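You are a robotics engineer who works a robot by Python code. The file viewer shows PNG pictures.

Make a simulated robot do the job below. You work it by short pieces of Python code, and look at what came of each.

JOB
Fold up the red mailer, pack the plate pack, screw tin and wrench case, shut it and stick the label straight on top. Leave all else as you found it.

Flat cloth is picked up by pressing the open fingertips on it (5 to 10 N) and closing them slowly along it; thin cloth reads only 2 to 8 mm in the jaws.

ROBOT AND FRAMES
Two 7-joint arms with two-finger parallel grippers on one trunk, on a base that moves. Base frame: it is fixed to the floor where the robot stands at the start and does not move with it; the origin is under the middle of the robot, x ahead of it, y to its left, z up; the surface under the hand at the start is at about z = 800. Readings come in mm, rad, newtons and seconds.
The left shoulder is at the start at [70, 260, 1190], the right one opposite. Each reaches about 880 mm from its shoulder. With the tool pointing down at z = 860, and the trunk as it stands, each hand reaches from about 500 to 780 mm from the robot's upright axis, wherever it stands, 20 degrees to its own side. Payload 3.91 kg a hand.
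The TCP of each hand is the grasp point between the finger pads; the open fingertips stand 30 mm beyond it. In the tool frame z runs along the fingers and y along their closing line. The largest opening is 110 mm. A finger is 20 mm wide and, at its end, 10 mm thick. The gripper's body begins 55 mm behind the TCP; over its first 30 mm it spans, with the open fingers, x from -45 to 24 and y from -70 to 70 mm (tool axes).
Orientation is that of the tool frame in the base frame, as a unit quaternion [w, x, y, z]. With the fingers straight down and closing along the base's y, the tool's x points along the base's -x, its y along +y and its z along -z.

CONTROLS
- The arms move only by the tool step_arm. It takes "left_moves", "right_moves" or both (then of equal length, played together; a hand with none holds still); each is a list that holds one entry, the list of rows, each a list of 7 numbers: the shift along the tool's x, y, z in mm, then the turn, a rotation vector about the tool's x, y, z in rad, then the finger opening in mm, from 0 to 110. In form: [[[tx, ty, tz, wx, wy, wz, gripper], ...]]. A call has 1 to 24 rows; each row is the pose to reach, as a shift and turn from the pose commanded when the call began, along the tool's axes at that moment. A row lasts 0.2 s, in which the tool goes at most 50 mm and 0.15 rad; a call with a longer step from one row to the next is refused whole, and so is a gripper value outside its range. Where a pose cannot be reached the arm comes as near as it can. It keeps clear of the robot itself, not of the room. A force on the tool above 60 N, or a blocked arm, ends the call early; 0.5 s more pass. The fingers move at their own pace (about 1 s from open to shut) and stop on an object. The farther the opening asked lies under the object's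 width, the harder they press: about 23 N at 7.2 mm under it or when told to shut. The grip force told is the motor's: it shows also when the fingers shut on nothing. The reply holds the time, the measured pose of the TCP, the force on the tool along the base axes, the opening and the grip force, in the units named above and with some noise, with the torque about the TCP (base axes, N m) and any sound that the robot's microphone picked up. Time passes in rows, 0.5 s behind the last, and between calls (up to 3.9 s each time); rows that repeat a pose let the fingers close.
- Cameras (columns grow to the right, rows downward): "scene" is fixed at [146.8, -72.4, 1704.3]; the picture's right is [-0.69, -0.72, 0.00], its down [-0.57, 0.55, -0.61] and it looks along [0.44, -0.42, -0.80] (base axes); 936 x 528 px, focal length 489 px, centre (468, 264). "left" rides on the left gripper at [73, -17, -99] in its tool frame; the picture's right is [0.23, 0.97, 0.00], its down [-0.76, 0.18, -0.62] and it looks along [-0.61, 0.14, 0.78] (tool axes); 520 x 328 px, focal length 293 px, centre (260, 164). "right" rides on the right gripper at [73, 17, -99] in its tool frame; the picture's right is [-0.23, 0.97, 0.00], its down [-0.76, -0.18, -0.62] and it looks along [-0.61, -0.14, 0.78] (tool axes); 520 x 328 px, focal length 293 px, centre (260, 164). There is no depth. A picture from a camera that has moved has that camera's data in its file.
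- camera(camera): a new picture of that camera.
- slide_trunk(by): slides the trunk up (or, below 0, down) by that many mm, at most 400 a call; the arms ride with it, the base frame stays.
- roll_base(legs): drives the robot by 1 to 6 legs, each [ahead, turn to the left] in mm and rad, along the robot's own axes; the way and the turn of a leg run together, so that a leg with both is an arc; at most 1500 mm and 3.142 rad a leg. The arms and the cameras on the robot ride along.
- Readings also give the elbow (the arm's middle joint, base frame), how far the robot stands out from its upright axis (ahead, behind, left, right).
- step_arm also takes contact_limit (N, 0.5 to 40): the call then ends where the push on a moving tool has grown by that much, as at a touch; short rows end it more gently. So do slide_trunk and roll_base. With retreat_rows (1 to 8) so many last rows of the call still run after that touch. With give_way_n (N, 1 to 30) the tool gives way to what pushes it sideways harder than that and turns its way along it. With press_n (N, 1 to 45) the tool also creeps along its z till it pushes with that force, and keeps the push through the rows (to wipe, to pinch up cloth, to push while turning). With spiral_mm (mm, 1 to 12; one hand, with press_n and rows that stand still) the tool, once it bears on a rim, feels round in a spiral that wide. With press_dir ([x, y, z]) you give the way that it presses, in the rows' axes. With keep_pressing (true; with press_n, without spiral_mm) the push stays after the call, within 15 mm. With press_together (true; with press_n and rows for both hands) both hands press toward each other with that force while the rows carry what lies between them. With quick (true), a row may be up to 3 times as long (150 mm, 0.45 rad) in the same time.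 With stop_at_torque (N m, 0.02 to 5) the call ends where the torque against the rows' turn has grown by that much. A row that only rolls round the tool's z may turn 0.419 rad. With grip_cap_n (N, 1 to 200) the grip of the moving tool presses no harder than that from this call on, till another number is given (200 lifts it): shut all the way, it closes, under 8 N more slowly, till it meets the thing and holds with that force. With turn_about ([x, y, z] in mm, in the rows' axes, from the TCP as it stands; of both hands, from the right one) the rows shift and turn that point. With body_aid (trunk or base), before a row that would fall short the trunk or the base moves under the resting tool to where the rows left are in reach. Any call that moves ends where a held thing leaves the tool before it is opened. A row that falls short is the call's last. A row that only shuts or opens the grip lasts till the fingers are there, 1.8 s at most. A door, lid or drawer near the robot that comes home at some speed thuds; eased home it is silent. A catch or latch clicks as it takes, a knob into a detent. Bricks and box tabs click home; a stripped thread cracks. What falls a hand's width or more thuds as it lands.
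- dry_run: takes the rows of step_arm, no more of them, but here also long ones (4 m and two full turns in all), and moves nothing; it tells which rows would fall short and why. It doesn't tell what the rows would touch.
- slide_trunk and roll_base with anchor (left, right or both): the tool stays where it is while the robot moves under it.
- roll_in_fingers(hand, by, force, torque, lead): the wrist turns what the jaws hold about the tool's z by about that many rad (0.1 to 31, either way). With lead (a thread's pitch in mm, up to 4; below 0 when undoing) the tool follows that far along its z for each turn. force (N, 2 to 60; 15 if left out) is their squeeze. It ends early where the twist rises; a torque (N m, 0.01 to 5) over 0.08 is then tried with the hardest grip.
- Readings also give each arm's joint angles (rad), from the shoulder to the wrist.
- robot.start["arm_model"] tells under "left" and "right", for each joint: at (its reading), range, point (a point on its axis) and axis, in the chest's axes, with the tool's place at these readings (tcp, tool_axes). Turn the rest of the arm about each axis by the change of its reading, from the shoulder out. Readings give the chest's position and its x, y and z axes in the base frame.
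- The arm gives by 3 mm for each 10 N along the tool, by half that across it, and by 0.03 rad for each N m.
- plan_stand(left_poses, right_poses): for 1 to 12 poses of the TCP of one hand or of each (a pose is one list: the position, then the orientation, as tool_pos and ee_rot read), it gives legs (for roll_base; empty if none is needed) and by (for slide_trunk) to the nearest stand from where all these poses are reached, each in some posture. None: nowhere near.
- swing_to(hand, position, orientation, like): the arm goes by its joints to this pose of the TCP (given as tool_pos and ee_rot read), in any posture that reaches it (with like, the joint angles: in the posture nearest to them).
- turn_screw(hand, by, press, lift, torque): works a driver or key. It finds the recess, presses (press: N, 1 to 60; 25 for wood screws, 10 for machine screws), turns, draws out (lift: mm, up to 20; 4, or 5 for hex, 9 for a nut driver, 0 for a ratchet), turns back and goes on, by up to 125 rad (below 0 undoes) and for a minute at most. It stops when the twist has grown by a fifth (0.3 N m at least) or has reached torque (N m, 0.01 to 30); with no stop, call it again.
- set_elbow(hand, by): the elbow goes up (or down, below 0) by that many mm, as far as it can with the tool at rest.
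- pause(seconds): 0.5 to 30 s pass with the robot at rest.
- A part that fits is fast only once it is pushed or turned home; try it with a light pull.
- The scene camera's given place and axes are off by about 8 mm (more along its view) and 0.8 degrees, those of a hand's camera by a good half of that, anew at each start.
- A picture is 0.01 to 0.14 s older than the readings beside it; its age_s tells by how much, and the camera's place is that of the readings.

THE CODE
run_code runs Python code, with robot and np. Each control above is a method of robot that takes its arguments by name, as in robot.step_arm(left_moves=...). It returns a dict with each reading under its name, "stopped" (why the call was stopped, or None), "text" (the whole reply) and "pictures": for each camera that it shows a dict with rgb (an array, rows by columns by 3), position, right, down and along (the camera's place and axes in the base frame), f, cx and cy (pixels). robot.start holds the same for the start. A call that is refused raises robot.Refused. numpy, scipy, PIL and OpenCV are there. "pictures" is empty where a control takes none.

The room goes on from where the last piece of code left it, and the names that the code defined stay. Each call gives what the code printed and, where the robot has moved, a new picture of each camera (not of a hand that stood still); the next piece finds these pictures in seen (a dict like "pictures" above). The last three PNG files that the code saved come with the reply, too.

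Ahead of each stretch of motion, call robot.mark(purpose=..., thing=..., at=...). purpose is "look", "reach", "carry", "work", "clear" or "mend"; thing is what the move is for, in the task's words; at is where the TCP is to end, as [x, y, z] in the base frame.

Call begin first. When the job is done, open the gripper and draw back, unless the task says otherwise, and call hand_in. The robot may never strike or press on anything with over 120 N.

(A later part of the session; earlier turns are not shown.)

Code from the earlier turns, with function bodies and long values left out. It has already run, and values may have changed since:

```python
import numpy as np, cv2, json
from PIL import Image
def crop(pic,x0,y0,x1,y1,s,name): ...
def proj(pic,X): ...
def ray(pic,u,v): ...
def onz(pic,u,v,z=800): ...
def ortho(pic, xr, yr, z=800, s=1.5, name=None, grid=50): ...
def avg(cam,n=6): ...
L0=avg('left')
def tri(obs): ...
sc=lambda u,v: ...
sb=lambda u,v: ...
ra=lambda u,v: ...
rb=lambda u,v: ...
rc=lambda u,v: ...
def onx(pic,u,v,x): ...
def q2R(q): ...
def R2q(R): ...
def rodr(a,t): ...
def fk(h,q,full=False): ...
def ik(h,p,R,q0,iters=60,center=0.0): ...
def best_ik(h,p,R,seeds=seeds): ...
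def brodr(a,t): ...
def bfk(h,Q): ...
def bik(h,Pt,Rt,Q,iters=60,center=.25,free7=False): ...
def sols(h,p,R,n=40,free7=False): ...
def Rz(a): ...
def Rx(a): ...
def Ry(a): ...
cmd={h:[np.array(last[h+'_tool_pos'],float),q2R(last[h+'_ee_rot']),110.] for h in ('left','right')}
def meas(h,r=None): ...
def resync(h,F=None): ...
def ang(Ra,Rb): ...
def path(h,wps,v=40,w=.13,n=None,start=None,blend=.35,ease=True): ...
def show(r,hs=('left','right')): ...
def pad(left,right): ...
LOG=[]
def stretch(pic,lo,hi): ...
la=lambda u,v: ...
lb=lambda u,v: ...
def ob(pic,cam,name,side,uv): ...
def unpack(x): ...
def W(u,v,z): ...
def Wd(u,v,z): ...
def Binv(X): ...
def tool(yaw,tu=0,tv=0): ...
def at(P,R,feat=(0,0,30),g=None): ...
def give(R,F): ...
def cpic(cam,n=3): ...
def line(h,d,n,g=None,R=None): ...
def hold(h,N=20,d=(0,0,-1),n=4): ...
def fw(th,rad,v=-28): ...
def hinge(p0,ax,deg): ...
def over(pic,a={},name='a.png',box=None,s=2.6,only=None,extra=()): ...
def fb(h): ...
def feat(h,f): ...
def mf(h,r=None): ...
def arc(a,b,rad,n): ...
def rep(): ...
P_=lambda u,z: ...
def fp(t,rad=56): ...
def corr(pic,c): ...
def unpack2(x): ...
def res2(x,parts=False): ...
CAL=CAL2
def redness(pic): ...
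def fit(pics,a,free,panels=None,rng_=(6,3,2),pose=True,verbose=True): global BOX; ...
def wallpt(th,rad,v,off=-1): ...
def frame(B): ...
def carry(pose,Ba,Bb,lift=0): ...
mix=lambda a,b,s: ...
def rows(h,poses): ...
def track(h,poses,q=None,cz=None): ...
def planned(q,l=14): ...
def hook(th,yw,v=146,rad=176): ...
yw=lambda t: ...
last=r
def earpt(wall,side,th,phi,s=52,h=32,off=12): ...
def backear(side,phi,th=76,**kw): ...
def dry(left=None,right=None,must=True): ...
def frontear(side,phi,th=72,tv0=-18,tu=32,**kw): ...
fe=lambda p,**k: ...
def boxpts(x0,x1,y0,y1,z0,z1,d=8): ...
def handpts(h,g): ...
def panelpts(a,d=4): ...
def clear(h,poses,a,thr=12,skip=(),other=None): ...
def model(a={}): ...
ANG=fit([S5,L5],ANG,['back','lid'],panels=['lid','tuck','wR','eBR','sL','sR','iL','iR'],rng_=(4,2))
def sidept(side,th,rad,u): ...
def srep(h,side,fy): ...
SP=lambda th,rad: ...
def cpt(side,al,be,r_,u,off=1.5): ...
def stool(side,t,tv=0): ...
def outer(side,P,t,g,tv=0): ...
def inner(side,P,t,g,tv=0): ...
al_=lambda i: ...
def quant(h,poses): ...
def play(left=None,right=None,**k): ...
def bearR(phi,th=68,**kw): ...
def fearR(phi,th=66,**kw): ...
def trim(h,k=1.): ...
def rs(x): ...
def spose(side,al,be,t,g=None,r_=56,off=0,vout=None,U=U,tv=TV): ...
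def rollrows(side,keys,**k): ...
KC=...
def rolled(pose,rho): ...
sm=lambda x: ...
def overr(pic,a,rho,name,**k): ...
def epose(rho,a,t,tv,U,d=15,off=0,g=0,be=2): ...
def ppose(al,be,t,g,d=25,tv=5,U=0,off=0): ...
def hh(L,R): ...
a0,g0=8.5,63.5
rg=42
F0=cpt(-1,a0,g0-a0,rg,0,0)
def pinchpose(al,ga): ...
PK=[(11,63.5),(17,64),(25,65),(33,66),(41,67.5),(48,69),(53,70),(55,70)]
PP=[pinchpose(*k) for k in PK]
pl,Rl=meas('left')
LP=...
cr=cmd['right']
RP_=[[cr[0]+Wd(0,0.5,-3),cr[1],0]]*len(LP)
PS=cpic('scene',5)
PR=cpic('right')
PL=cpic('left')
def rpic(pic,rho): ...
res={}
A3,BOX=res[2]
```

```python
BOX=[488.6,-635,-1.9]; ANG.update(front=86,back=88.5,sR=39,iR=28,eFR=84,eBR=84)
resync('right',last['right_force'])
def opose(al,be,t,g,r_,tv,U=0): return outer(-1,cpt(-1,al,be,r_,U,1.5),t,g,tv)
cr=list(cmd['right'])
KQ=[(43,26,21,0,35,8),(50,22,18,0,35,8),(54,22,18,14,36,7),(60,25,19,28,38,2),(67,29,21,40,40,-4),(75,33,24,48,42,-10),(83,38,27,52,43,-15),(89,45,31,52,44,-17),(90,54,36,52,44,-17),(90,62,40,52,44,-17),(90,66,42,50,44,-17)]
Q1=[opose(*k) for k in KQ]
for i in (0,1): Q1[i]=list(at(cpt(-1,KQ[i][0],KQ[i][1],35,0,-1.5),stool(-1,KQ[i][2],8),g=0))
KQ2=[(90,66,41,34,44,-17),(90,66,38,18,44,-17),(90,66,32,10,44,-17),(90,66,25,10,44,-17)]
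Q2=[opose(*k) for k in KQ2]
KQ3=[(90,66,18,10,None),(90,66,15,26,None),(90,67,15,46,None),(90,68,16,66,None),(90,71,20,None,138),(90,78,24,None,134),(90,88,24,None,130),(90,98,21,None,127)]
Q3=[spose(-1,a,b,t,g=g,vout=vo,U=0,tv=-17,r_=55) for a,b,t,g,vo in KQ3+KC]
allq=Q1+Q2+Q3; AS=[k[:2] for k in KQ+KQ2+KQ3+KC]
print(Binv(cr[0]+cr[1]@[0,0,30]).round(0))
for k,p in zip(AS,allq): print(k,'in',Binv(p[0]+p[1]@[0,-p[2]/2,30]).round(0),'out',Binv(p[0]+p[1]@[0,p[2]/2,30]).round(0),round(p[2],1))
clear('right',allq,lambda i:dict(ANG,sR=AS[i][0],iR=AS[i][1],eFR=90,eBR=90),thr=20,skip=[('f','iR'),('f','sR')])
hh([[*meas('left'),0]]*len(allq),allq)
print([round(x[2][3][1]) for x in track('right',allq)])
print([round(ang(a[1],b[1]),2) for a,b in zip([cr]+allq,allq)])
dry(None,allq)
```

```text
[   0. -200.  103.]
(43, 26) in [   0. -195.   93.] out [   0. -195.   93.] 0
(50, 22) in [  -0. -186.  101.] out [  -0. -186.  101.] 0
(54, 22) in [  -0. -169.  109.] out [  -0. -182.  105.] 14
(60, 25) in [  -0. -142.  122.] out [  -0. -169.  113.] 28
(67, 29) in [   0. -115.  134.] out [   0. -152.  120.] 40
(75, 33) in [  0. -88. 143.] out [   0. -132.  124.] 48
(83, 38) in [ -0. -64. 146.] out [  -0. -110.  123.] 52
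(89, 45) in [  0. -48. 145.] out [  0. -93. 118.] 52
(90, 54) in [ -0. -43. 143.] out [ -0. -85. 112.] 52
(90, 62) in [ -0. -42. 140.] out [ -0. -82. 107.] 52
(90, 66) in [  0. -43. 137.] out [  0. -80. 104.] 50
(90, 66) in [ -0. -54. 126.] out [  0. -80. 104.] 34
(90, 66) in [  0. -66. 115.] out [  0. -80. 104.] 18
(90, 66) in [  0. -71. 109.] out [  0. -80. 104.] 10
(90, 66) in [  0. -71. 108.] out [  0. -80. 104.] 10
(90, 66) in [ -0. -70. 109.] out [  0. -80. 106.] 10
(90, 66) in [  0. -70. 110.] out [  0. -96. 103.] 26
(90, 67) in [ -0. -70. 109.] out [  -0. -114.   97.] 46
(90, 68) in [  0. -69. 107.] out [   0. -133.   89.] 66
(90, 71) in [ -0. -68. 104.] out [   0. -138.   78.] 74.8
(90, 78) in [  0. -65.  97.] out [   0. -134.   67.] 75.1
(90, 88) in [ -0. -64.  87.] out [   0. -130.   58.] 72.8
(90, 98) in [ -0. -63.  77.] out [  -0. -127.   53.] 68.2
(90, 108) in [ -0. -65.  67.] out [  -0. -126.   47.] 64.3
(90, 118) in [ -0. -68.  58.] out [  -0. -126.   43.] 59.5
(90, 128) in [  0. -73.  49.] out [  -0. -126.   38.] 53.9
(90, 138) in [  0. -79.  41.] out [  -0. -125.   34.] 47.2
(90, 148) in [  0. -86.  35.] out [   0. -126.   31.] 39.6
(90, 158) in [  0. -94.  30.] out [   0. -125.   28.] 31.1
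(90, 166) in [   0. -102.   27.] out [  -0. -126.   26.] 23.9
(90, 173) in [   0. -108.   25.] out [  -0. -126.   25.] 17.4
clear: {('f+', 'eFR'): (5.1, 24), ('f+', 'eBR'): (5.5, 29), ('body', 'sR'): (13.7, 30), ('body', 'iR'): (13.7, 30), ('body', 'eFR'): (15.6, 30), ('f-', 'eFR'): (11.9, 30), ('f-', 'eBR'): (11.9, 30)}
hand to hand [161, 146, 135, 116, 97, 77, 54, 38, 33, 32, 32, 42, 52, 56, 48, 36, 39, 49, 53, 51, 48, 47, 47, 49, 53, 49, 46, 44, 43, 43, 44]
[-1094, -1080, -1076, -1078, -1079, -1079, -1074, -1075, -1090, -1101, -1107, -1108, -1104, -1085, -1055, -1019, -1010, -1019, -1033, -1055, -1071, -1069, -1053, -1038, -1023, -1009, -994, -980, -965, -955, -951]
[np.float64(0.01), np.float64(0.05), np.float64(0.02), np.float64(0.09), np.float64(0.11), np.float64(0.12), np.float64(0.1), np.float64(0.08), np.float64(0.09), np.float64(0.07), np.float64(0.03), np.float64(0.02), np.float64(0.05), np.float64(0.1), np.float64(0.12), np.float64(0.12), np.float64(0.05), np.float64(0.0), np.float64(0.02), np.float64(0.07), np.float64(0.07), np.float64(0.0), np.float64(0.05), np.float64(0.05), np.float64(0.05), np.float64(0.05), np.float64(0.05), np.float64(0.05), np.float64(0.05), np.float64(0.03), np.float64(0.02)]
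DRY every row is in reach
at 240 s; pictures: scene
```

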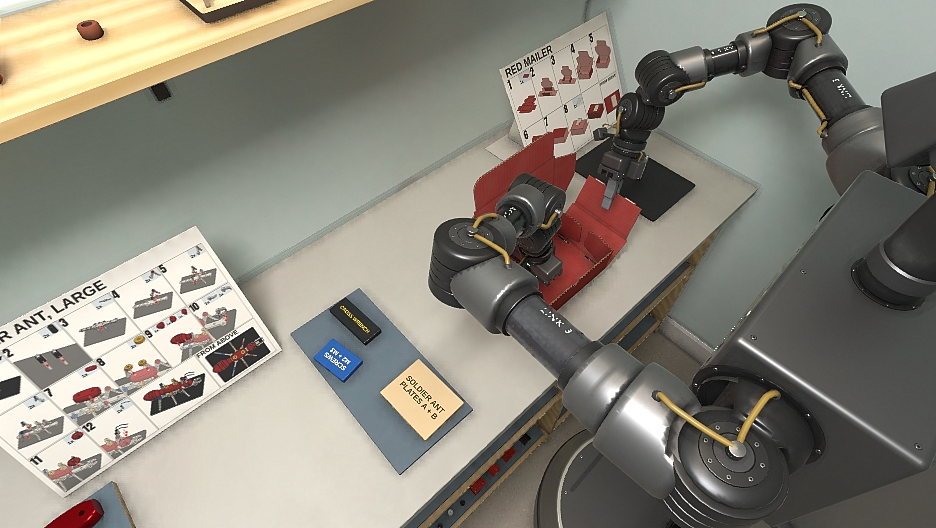

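```python
robot.mark(purpose='work',thing='right side wall of the red mailer (raise and fold the inner wall over)',at=list(map(float,Q1[-1][0])))
r=play(None,Q1)
print(feat('left',(0,0,30)),mf('left'),feat('right',(0,25,30)),mf('right'))
PS=cpic('scene',5); PR=cpic('right'); PL=cpic('left')
A3=dict(ANG,eFR=90,eBR=90,sR=90,iR=66)
over(PS,A3,'a.png',box=(440,130,700,360),s=4); over(PL,A3,'b.png',s=2); over(PR,A3,'c.png',s=2)
```

```text
t 242.2 stopped: None
  left [ 489.3 -604.7  834.1] err [0.  0.7 2.1] 0.007 F [0.4, -2.5, 19.8] T [0.05, 0.02, -0.02] gap 0.1 17.2 q [ 1.5   0.   -1.86  1.46 -1.14 -0.03  1.42]
  right [ 474.6 -714.8  941.3] err [-2.6  0.4 -0.7] 0.015 F [-0.4, -0.3, 2.2] T [-0.04, -0.03, 0.01] gap 49.7 0.2 q [ 1.54  0.84 -1.84  2.2  -0.56 -0.3  -0.27]
   left_still pressing with : 20
   right joints allow a turn about the tool's z of : [3.316, -2.618]
[-0.1 26.2  4.4] [ 0.5 -2.5 19.8] [ -2.4 -80.1 103.3] [-0.4 -0.3  2.2]
at 242 s; pictures: scene, right, left, a.png, b.png, c.png
```

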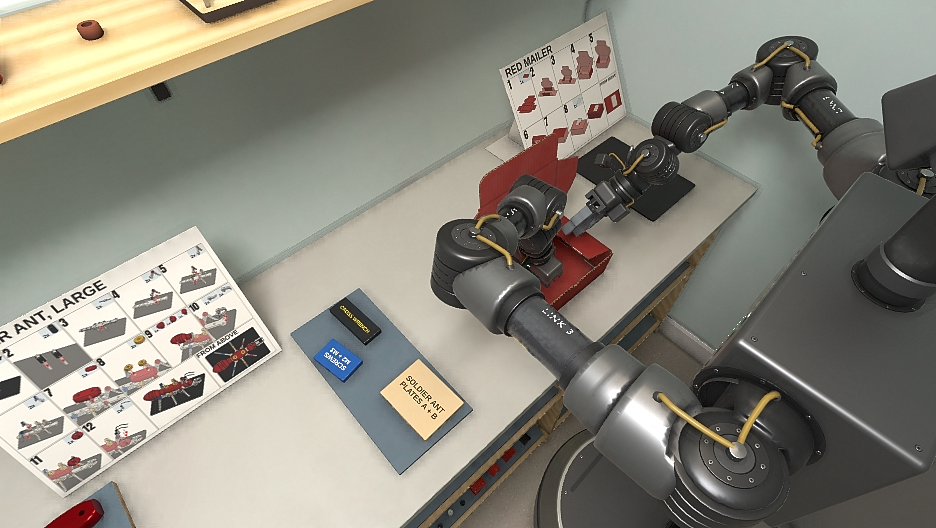

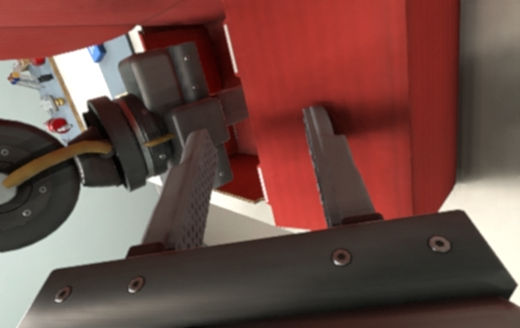

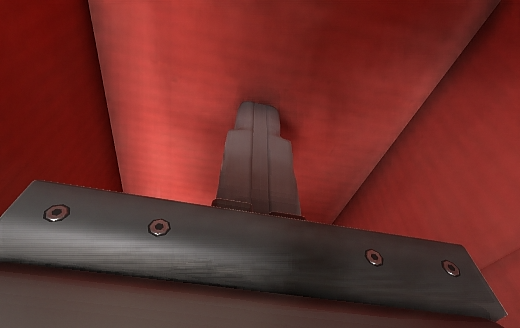

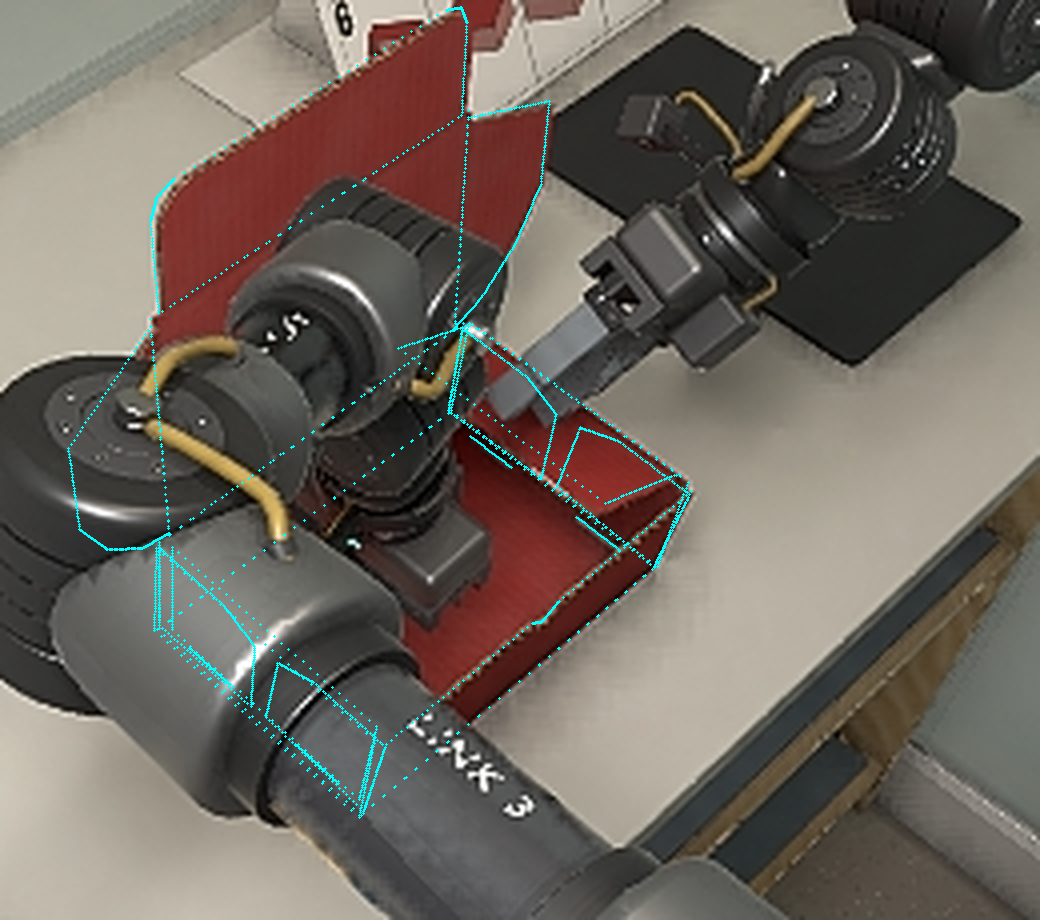

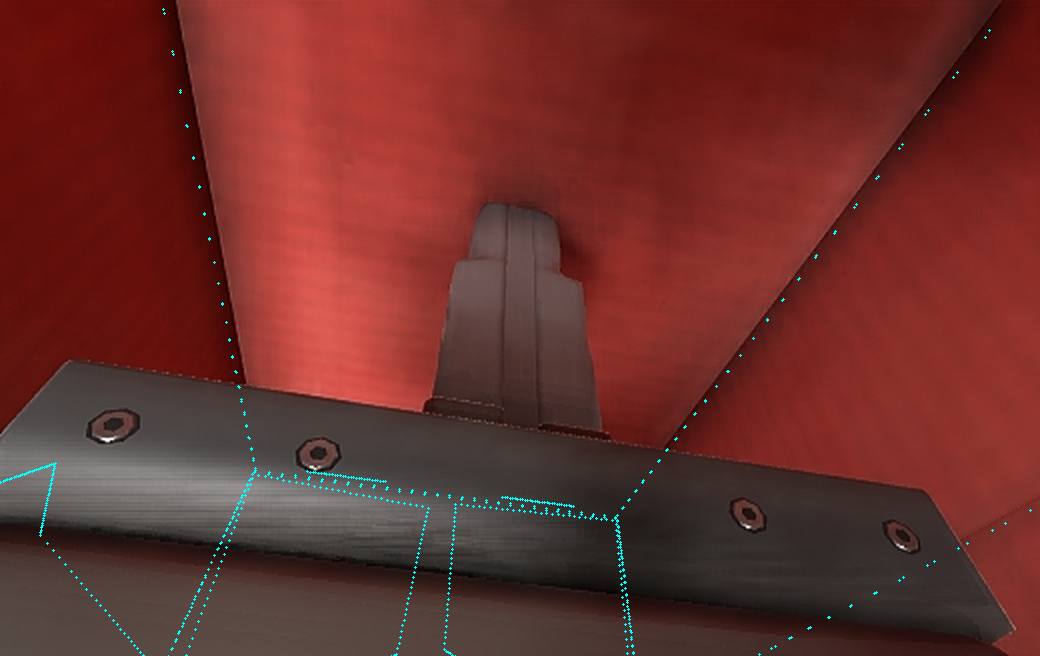

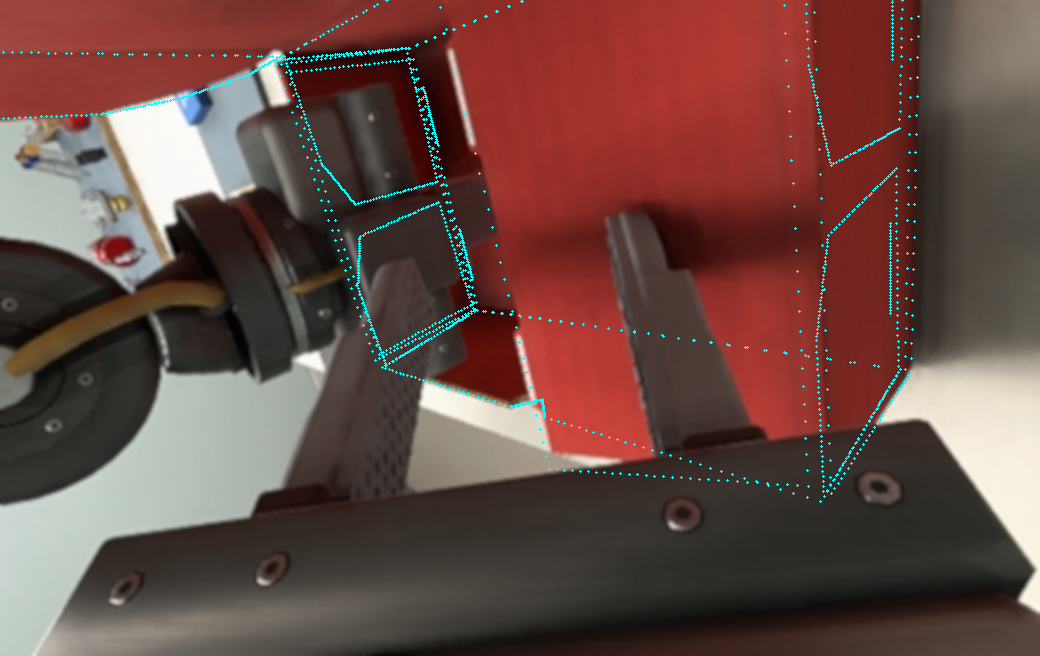

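```python
PR_left=PR
sh=Wd(1,-1,0); Q23=[[p+sh,R,g] for p,R,g in Q2+Q3]
r=play(None,Q23[:11])
print(mf('left'),feat('right',(0,-cmd['right'][2]/2,30)),mf('right'))
PS=cpic('scene',5); PR=cpic('right')
A3=dict(ANG,eFR=90,eBR=90,sR=90,iR=88)
over(PS,A3,'a.png',box=(440,130,700,360),s=4); over(PR,A3,'c.png',s=2)
```

```text
t 244.8 stopped: None
  left [ 489.3 -604.6  834.1] err [0.  0.8 2.1] 0.007 F [-0.2, -1.3, 20.1] T [0.05, -0.01, 0.03] gap 0.1 17.6 q [ 1.5   0.   -1.86  1.46 -1.14 -0.03  1.41]
  right [ 473.4 -742.4  897.3] err [-3.8  1.7 -1.4] 0.013 F [-0.8, 0.2, 2.2] T [0.11, 0.01, 0.03] gap 72.6 0.1 q [ 1.61  0.7  -1.93  2.16 -0.82 -0.4  -0.17]
   left_still pressing with : 20
   right joints allow a turn about the tool's z of : [3.142, -2.793]
[-0.2 -1.3 20.1] [ -3.1 -63.   85.4] [-0.8  0.2  2.2]
at 245 s; pictures: scene, right, a.png, c.png
```

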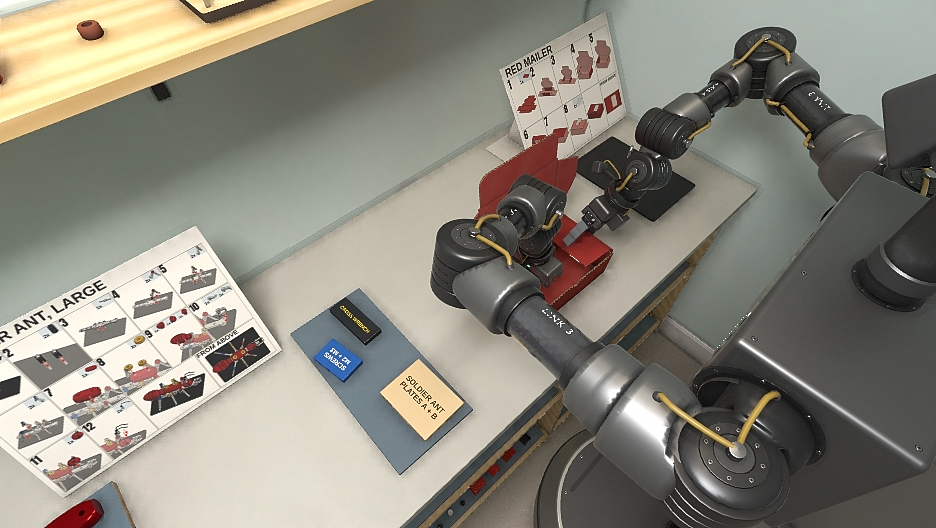

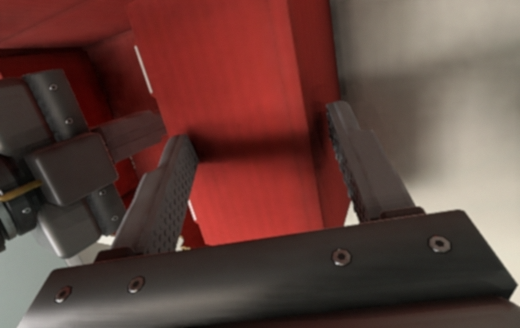

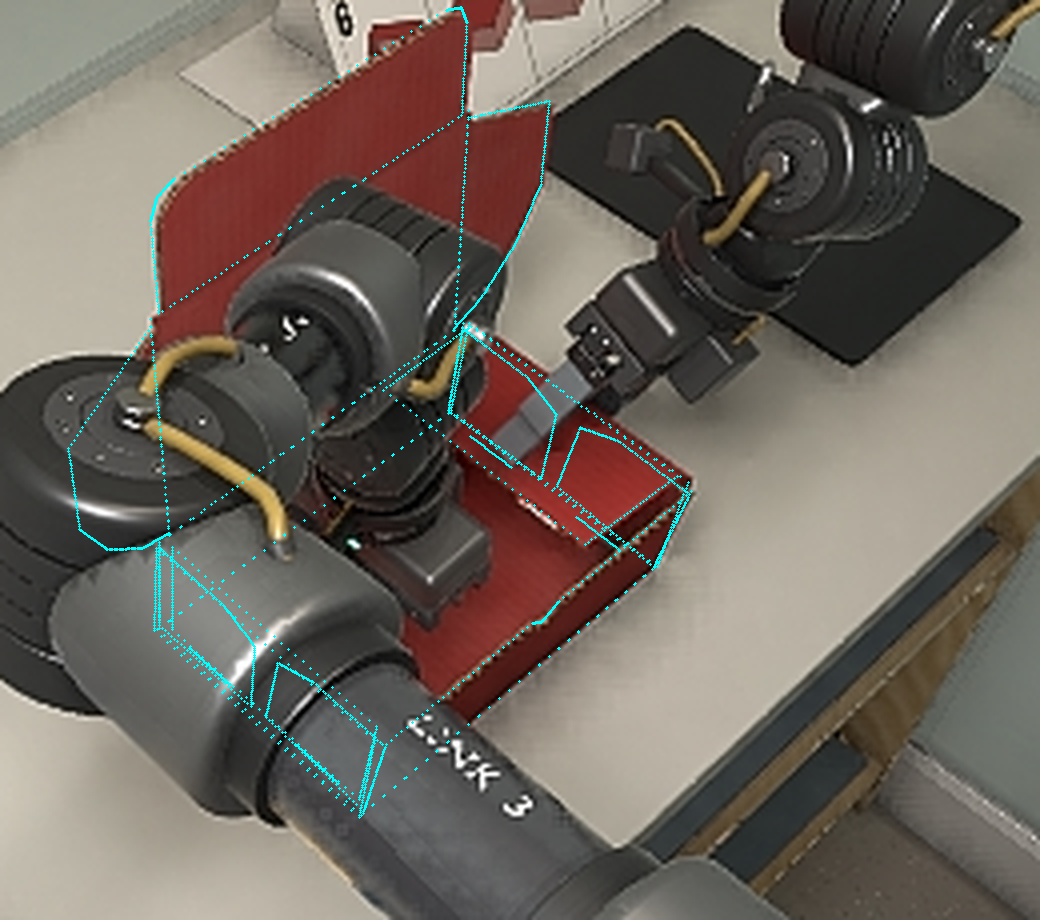

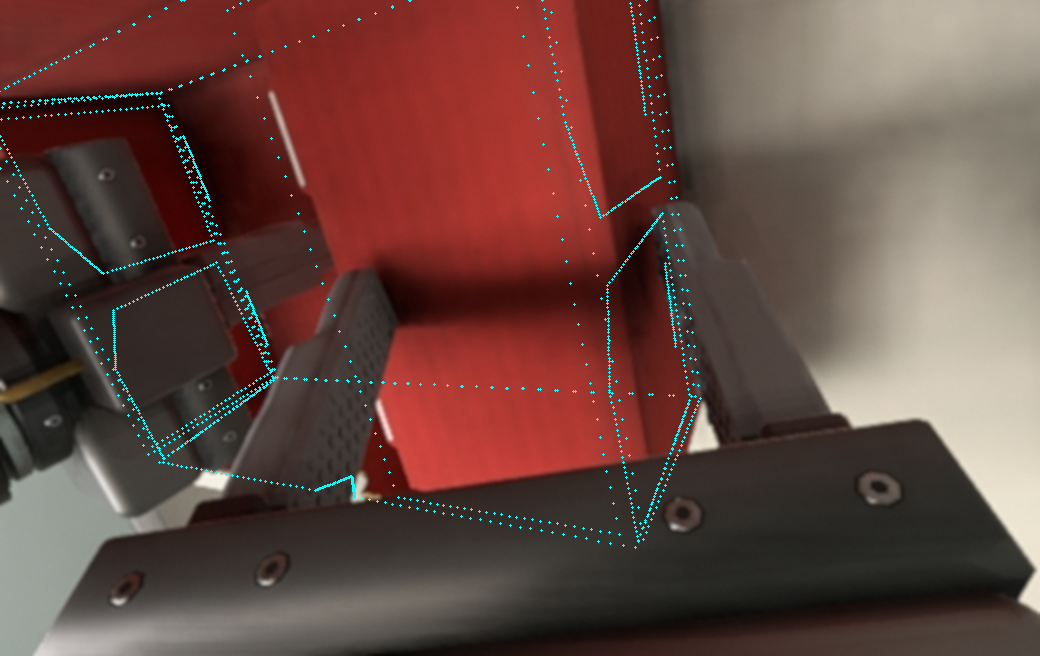

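```python
sh2=Wd(2,-1,0)
ll=[[p+sh2,R,g] for p,R,g in Q23[11:]]+[list(at(W(4,-121.3,z),stool(-1,0,tv),g=g)) for z,tv,g in ((22,-17.5,12),(18,-18,6),(15,-18.5,6))]
r=play(None,ll,contact_limit=16)
print(mf('left'),feat('right',(0,0,30)),mf('right'))
PR=cpic('right'); A3=dict(ANG,eFR=90,eBR=90,sR=90,iR=180); over(PR,A3,'c.png',s=2)
```

```text
t 247.8 stopped: stopped in row 11 (right hand): the force on the tool changed by as much as was asked; the commanded pose now lies on the row's line, as far along as the tool got
  left [ 489.3 -604.6  834.1] err [0.  0.8 2.1] 0.009 F [-0.5, -2.8, 19.3] T [0.04, 0.06, 0.01] gap 0.1 17.9 q [ 1.49  0.   -1.86  1.46 -1.13 -0.03  1.41]
  right [ 476.7 -752.6  857.9] err [-0.2 -0.2  1.5] 0.0 F [0.4, -1.4, 5.2] T [0.43, 0.02, 0.01] gap 19.9 22.8 q [ 1.65  0.39 -2.06  2.06 -1.13 -0.44  0.09]
   left_still pressing with : 20
   right joints allow a turn about the tool's z of : [2.967, -3.142]
   stopped in row 11 (right hand) : the force on the tool changed by as much as was asked; the commanded pose now lies on the row's line, as far along as the tool got
[-0.4 -2.8 19.3] [   0.8 -117.2   29.2] [ 0.4 -1.4  5.2]
at 248 s; pictures: scene, right, c.png
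```

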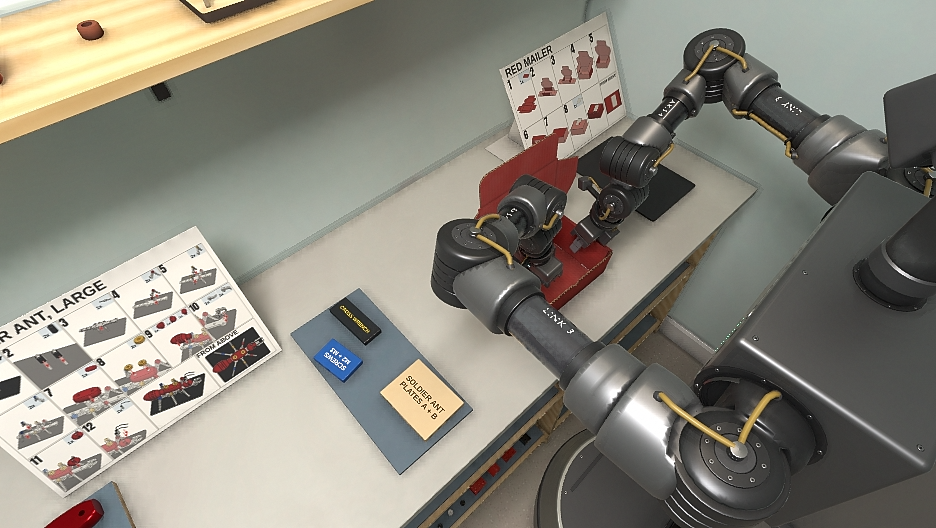

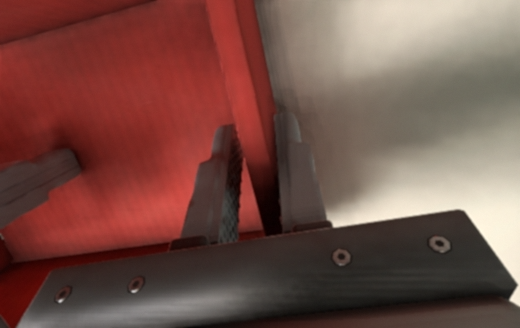

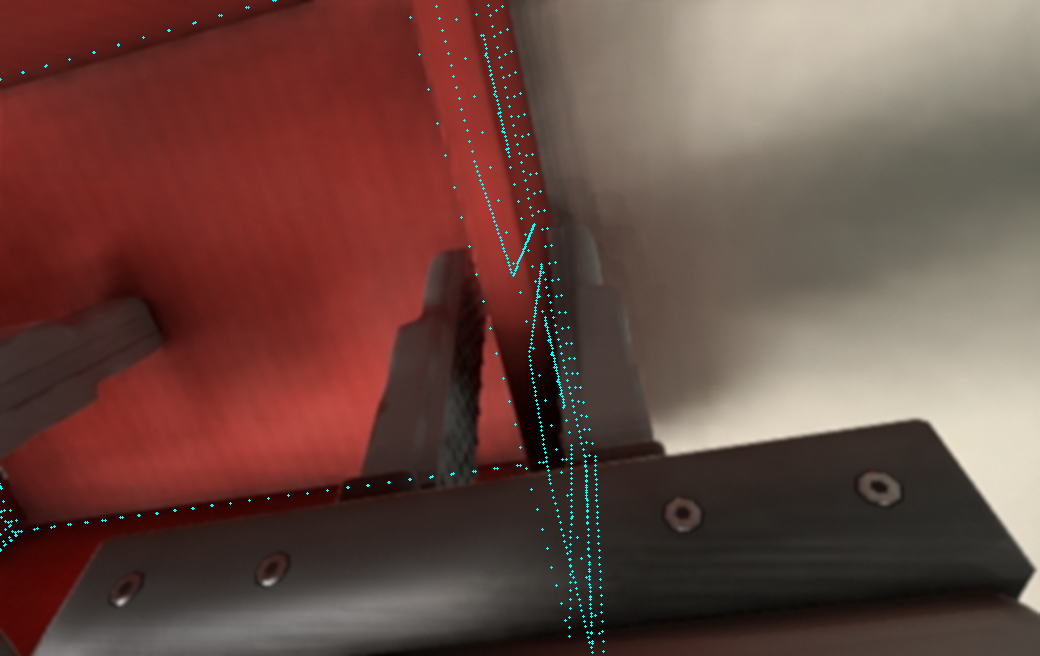

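```python
cr=list(cmd['right'])
ll=[[cr[0]+Wd(0,v,z),cr[1],4] for v,z in ((-1,3),(-2,6),(-3,8),(-3,8),(-3,8))]
r=play(None,ll)
print(mf('left'),feat('right',(0,0,30)),mf('right'))
PR=cpic('right'); over(PR,A3,'c.png',s=2)
```

```text
t 249.2 stopped: None
  left [ 489.7 -604.4  834.3] err [0.4 1.  2.3] 0.011 F [-2.4, -0.6, 18.8] T [0.09, 0.05, 0.04] gap 0.1 17.9 q [ 1.5   0.   -1.86  1.46 -1.14 -0.03  1.41]
  right [ 475.7 -755.5  862.2] err [-1.1 -0.1 -2.2] 0.013 F [0.8, -3.2, -7.9] T [-0.14, 0.23, -0.02] gap 9.6 13.5 q [ 1.66  0.39 -2.06  2.06 -1.14 -0.43  0.1 ]
   left_mean force : [-1.39, -0.78, 20.45]
   left_still pressing with : 20
   right_mean force : [0.24, -3.13, -7.34]
   right joints allow a turn about the tool's z of : [2.967, -3.142]
[-1.4 -0.8 20.4] [  -0.2 -120.4   33.5] [ 0.3 -3.1 -7.3]
at 249 s; pictures: scene, right, c.png
```

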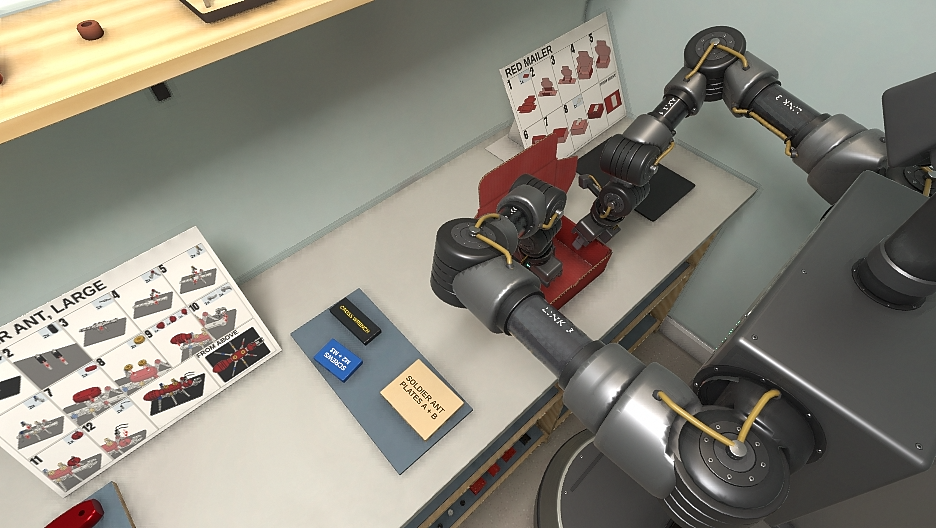

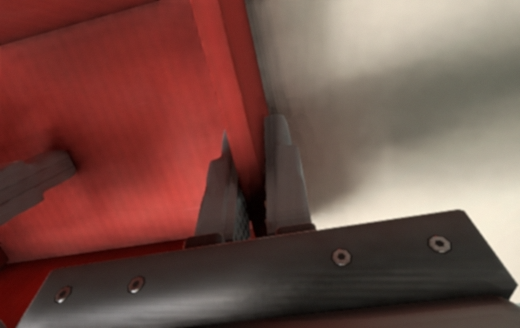

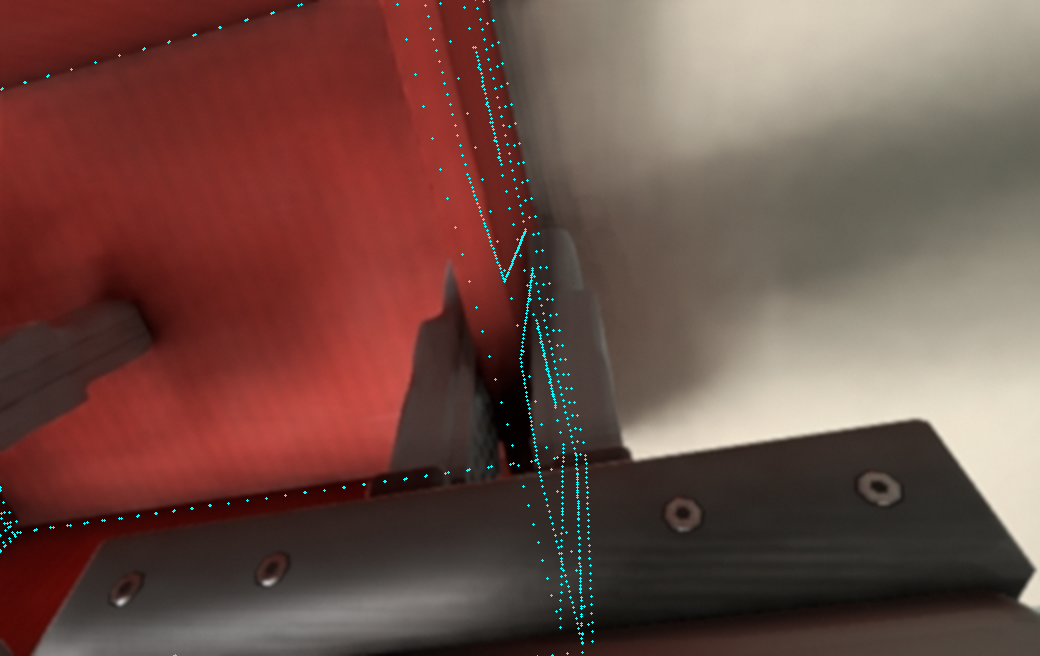

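```python
ll=[list(at(W(u,-120.3,z),stool(-1,0,tv),g=g)) for u,z,tv,g in ((2,30,-17.5,7.3),(3,22,-18,7.3),(5,15,-19,7.3),(6,9,-19,7.3),(6,4,-19,7.3),(6,0,-19,7.3),(6,-3,-19,7.3),(6,-3,-19,7.3))]
robot.mark(purpose='work',thing='right side wall of the red mailer (press its tabs home)',at=list(map(float,at(W(6,-120.3,6),stool(-1,0,-19))[0])))
r=play(None,ll)
print(mf('left'),feat('right',(0,0,30)),feat('right',(-24,0,-55)),mf('right'))
```

```text
t 250.9 stopped: None
  left [ 488.1 -604.2  834.2] err [-1.2  1.2  2.2] 0.012 F [3.2, -1.9, 20.9] T [0.05, -0.08, 0.0] gap 0.1 17.4 q [ 1.49  0.   -1.87  1.46 -1.13 -0.03  1.41]
  right [ 480.3 -754.4  837.5] err [-0.5  0.7 12.1] 0.012 F [-1.1, -10.0, 30.5] T [0.01, 0.75, -0.06] gap 9.5 13.3 q [ 1.6   0.37 -2.08  2.01 -1.13 -0.49  0.07]
   left_still pressing with : 20
   right joints allow a turn about the tool's z of : [2.967, -3.142]
   heard : click, click
[ 3.3 -1.8 20.9] [   5.1 -119.8    9. ] [ -44.5 -119.4   82.1] [ -0.8 -10.   30.5]
at 251 s; pictures: scene, right
```

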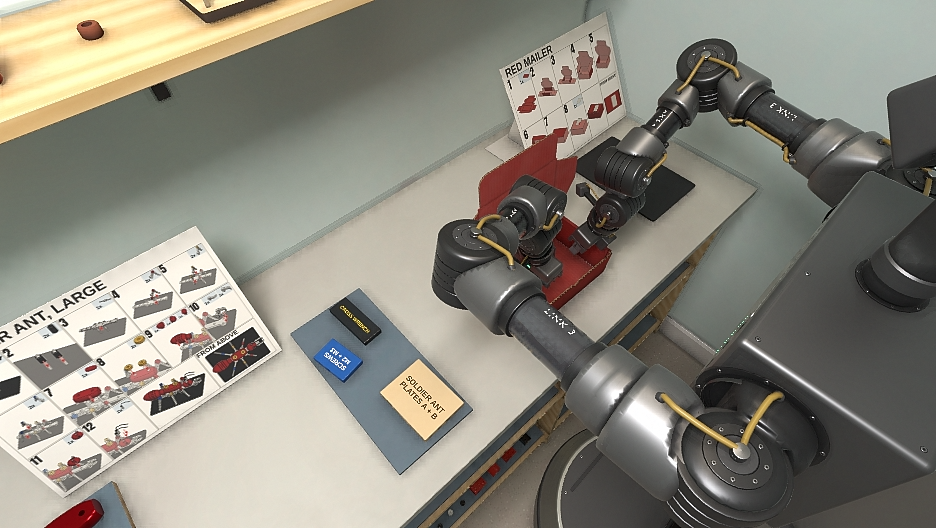

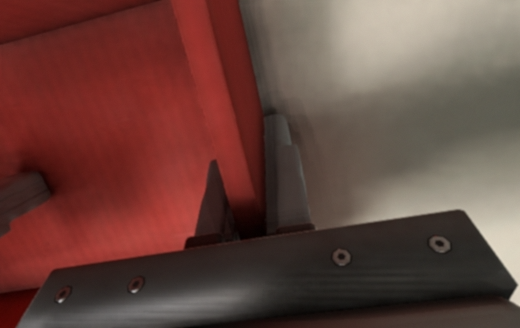

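```python
ANG.update(sR=90,iR=180,eFR=90,eBR=90,front=88,back=89)
PS=cpic('scene',8)
crop(PS,280,275,490,485,5,'a.png')
crop(PR_left,0,30,130,170,7,'b.png')
Image.fromarray(L0['rgb']).resize((1300,820),Image.LANCZOS).save('c.png')
print(L0['position'],L0['along'],L0['right'])
```

```text
[ 305.9  -93.2 1126.6] [ 0.6071  0.1423 -0.7817] [-0.2286  0.9735 -0.0003]
at 251 s; pictures: a.png, b.png, c.png
```

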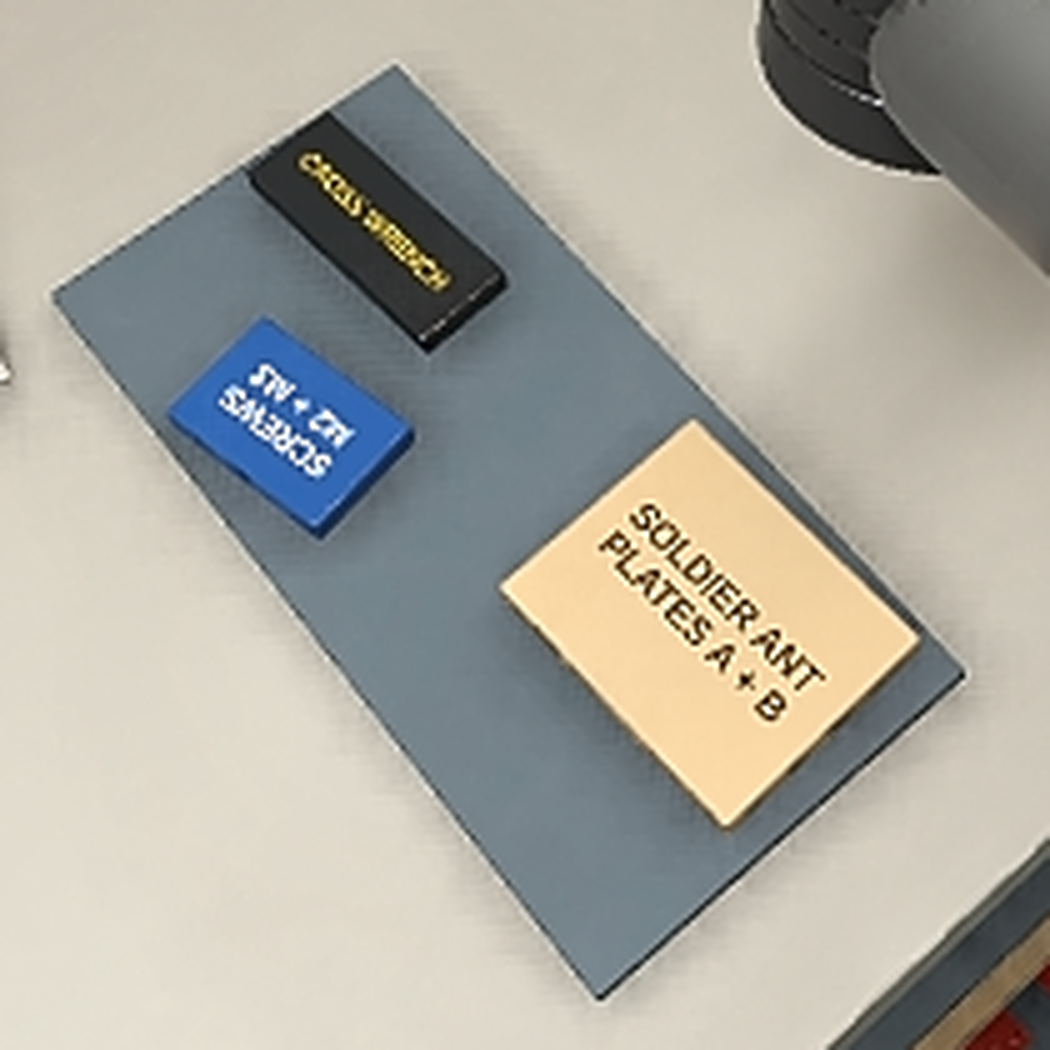

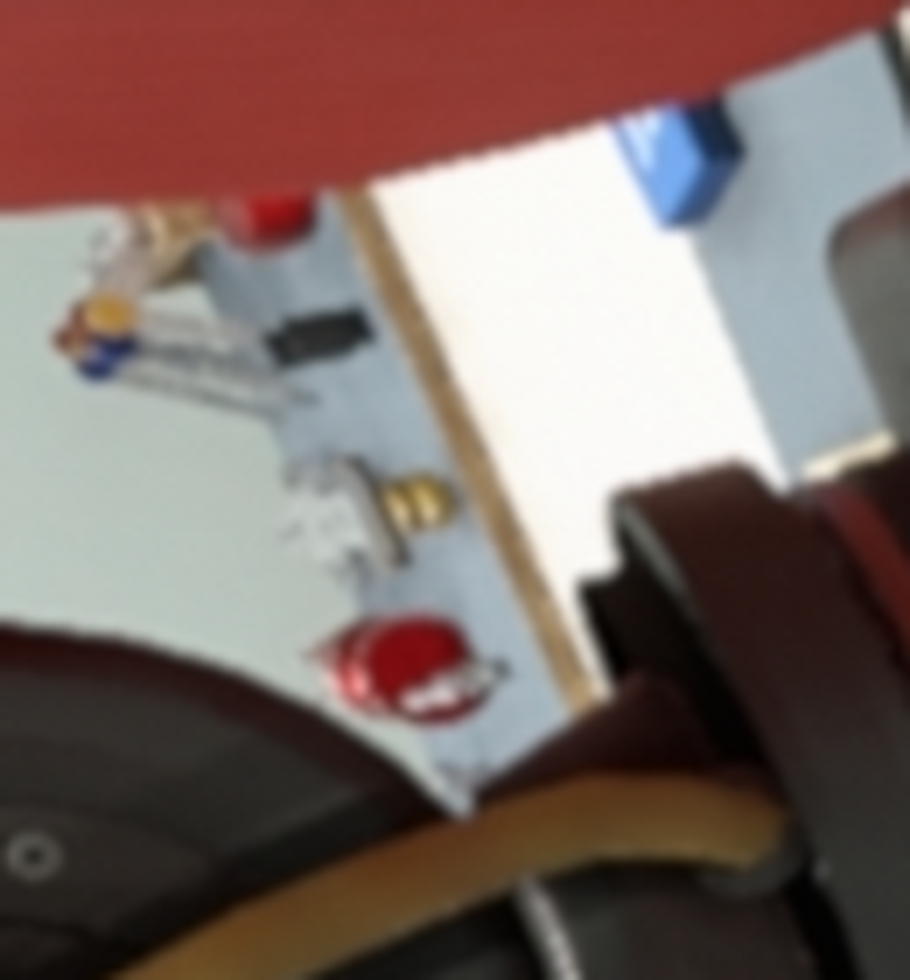

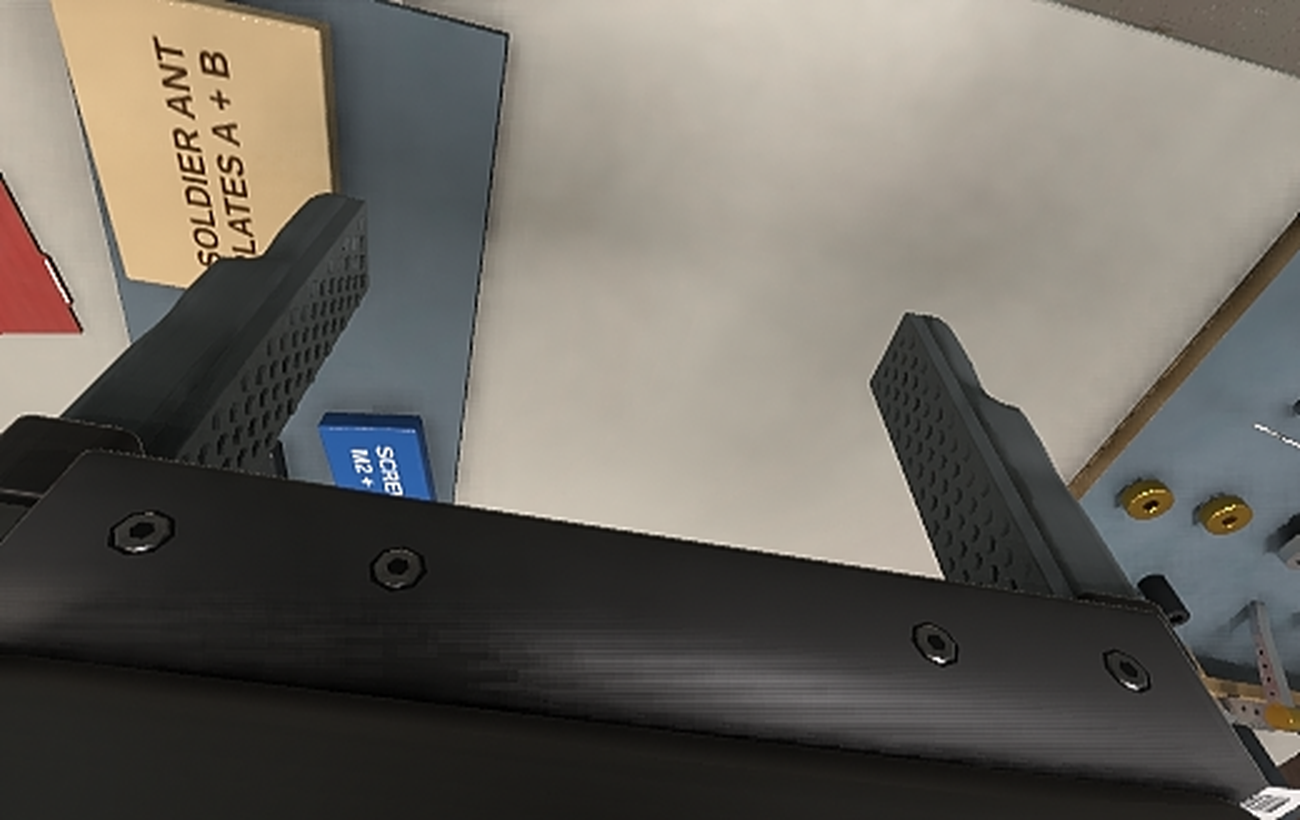

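```python
crop(L0,440,220,520,328,9,'a.png')
for z in (800,830,860,900): print(z,onz(L0,508,321,z).round(0),onz(PR_left,16,64,z).round(0))
print(tri([(L0,(508,321)),(PR_left,(16,64))]))
pics=[(r_['t'],k,p) for r_ in LOG for k,p in r_.get('pictures',{}).items()]
print(len(pics))
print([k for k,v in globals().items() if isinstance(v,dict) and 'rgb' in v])
```

```text
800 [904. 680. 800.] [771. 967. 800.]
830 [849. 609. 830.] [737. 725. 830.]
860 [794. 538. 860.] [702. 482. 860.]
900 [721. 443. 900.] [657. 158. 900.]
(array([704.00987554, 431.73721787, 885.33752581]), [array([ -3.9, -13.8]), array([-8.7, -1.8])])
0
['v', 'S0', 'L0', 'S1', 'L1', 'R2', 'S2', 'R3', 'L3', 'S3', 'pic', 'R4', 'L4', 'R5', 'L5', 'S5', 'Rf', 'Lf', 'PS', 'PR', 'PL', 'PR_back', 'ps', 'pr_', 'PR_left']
at 251 s; pictures: a.png
```

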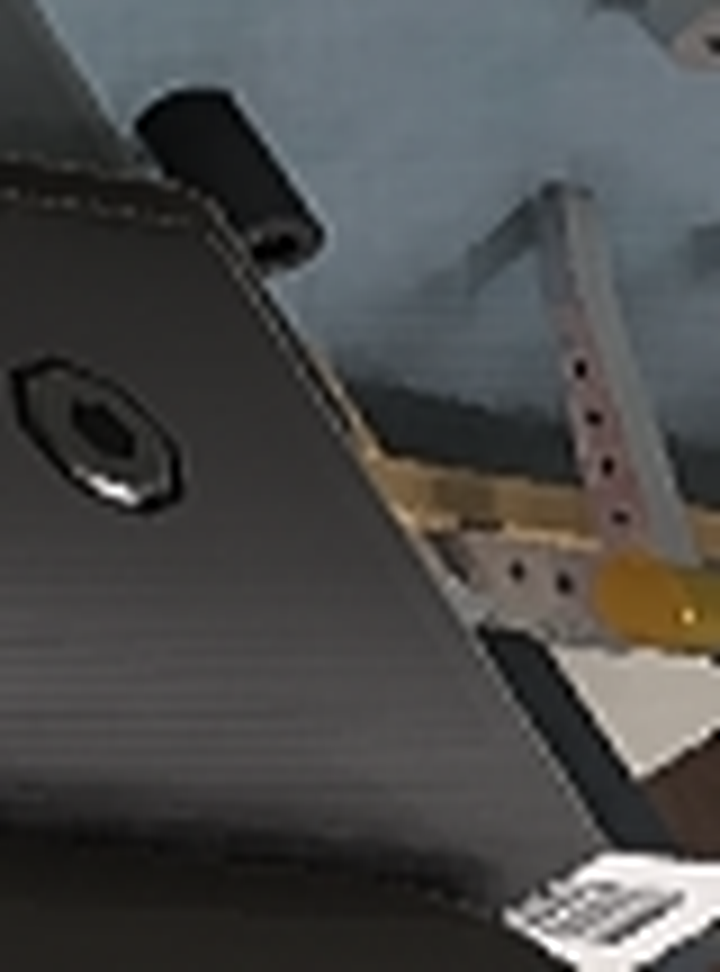

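```python
sp=lambda x,y:(280+x/5,275+y/5); lp=lambda x,y:(x/2.5,y/2.5)
L0c=corr(L0,CAL['left'])
for nm,a,b in (('pack NL',(724,826),(322,28)),('pack FR',(693,418),(128,278)),('tin NR',(414,427),(322,428)),('tin NL',(315,526),(421,430)),('mat NL',(600,997),(508,37))):
    print(nm,tri([(PS,sp(*a)),(L0c,lp(*b))]))
C={'pack':[(693,418),(920,638),(724,826),(499,586)],'tin':[(265,317),(414,427),(315,526),(167,411)],'case':[(328,112),(505,276),(421,341),(246,172)]}
Bt={'pack':((724,826),(728,833)),'tin':((315,526),(320,538)),'case':((421,341),(428,352))}
for k,(t_,b_) in Bt.items():
    P=onz(PS,*sp(*b_),803); zs=np.arange(805,850,.5); z=zs[np.argmin([np.linalg.norm(proj(PS,np.r_[P[:2],z])-sp(*t_)) for z in zs])]; print(k,'top z about',z)
for k,c in C.items():
    for z in (815,822,830):
        P=np.array([onz(PS,*sp(*q),z) for q in c]); e=[P[(i+1)%4]-P[i] for i in range(4)]
        print(k,z,P.mean(0).round(1),[round(np.linalg.norm(x),1) for x in e],round(np.degrees(np.arctan2(*(e[2]-e[0])[1::-1])),1))
```

```text
pack NL (array([ 397.60167871, -206.74014983,  801.93244667]), [array([0.1, 0.2]), array([-0. ,  0.4])])
pack FR (array([ 527.37571586, -299.88916115,  814.31958722]), [array([-0.7, -0.2]), array([-0.7, -1. ])])
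tin NR (array([ 598.8390178 , -213.00144752,  820.40848584]), [array([-1.7,  0.4]), array([-2.2, -1.3])])
tin NL (array([ 592.14035461, -160.46552614,  816.85818306]), [array([-1.6,  0.7]), array([-2.3, -0.9])])
mat NL (array([ 400.0131863 , -141.04227428,  737.73285183]), [array([0.1, 0.2]), array([-0.2,  0.3])])
pack top z about 811.5
tin top z about 814.0
case top z about 813.5
pack 815 [ 459.9 -252.6  815. ] [np.float64(129.4), np.float64(99.2), np.float64(128.9), np.float64(99.4)] 1.7
pack 822 [ 457.3 -251.2  822. ] [np.float64(128.4), np.float64(98.5), np.float64(127.8), np.float64(98.6)] 1.7
pack 830 [ 454.4 -249.6  830. ] [np.float64(127.2), np.float64(97.6), np.float64(126.7), np.float64(97.7)] 1.7
tin 815 [ 637.4 -182.8  815. ] [np.float64(84.5), np.float64(53.6), np.float64(83.6), np.float64(53.4)] 10.4
tin 822 [ 633.5 -181.9  822. ] [np.float64(83.8), np.float64(53.1), np.float64(82.9), np.float64(53.0)] 10.4
tin 830 [ 629.  -180.9  830. ] [np.float64(83.0), np.float64(52.7), np.float64(82.2), np.float64(52.5)] 10.4
case 815 [ 689.2 -260.3  815. ] [np.float64(119.5), np.float64(43.5), np.float64(118.7), np.float64(43.5)] 3.1
case 822 [ 684.9 -258.8  822. ] [np.float64(118.5), np.float64(43.1), np.float64(117.8), np.float64(43.1)] 3.1
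case 830 [ 679.9 -257.2  830. ] [np.float64(117.4), np.float64(42.8), np.float64(116.7), np.float64(42.7)] 3.1
at 251 s; pictures: none, as the robot has not moved
```

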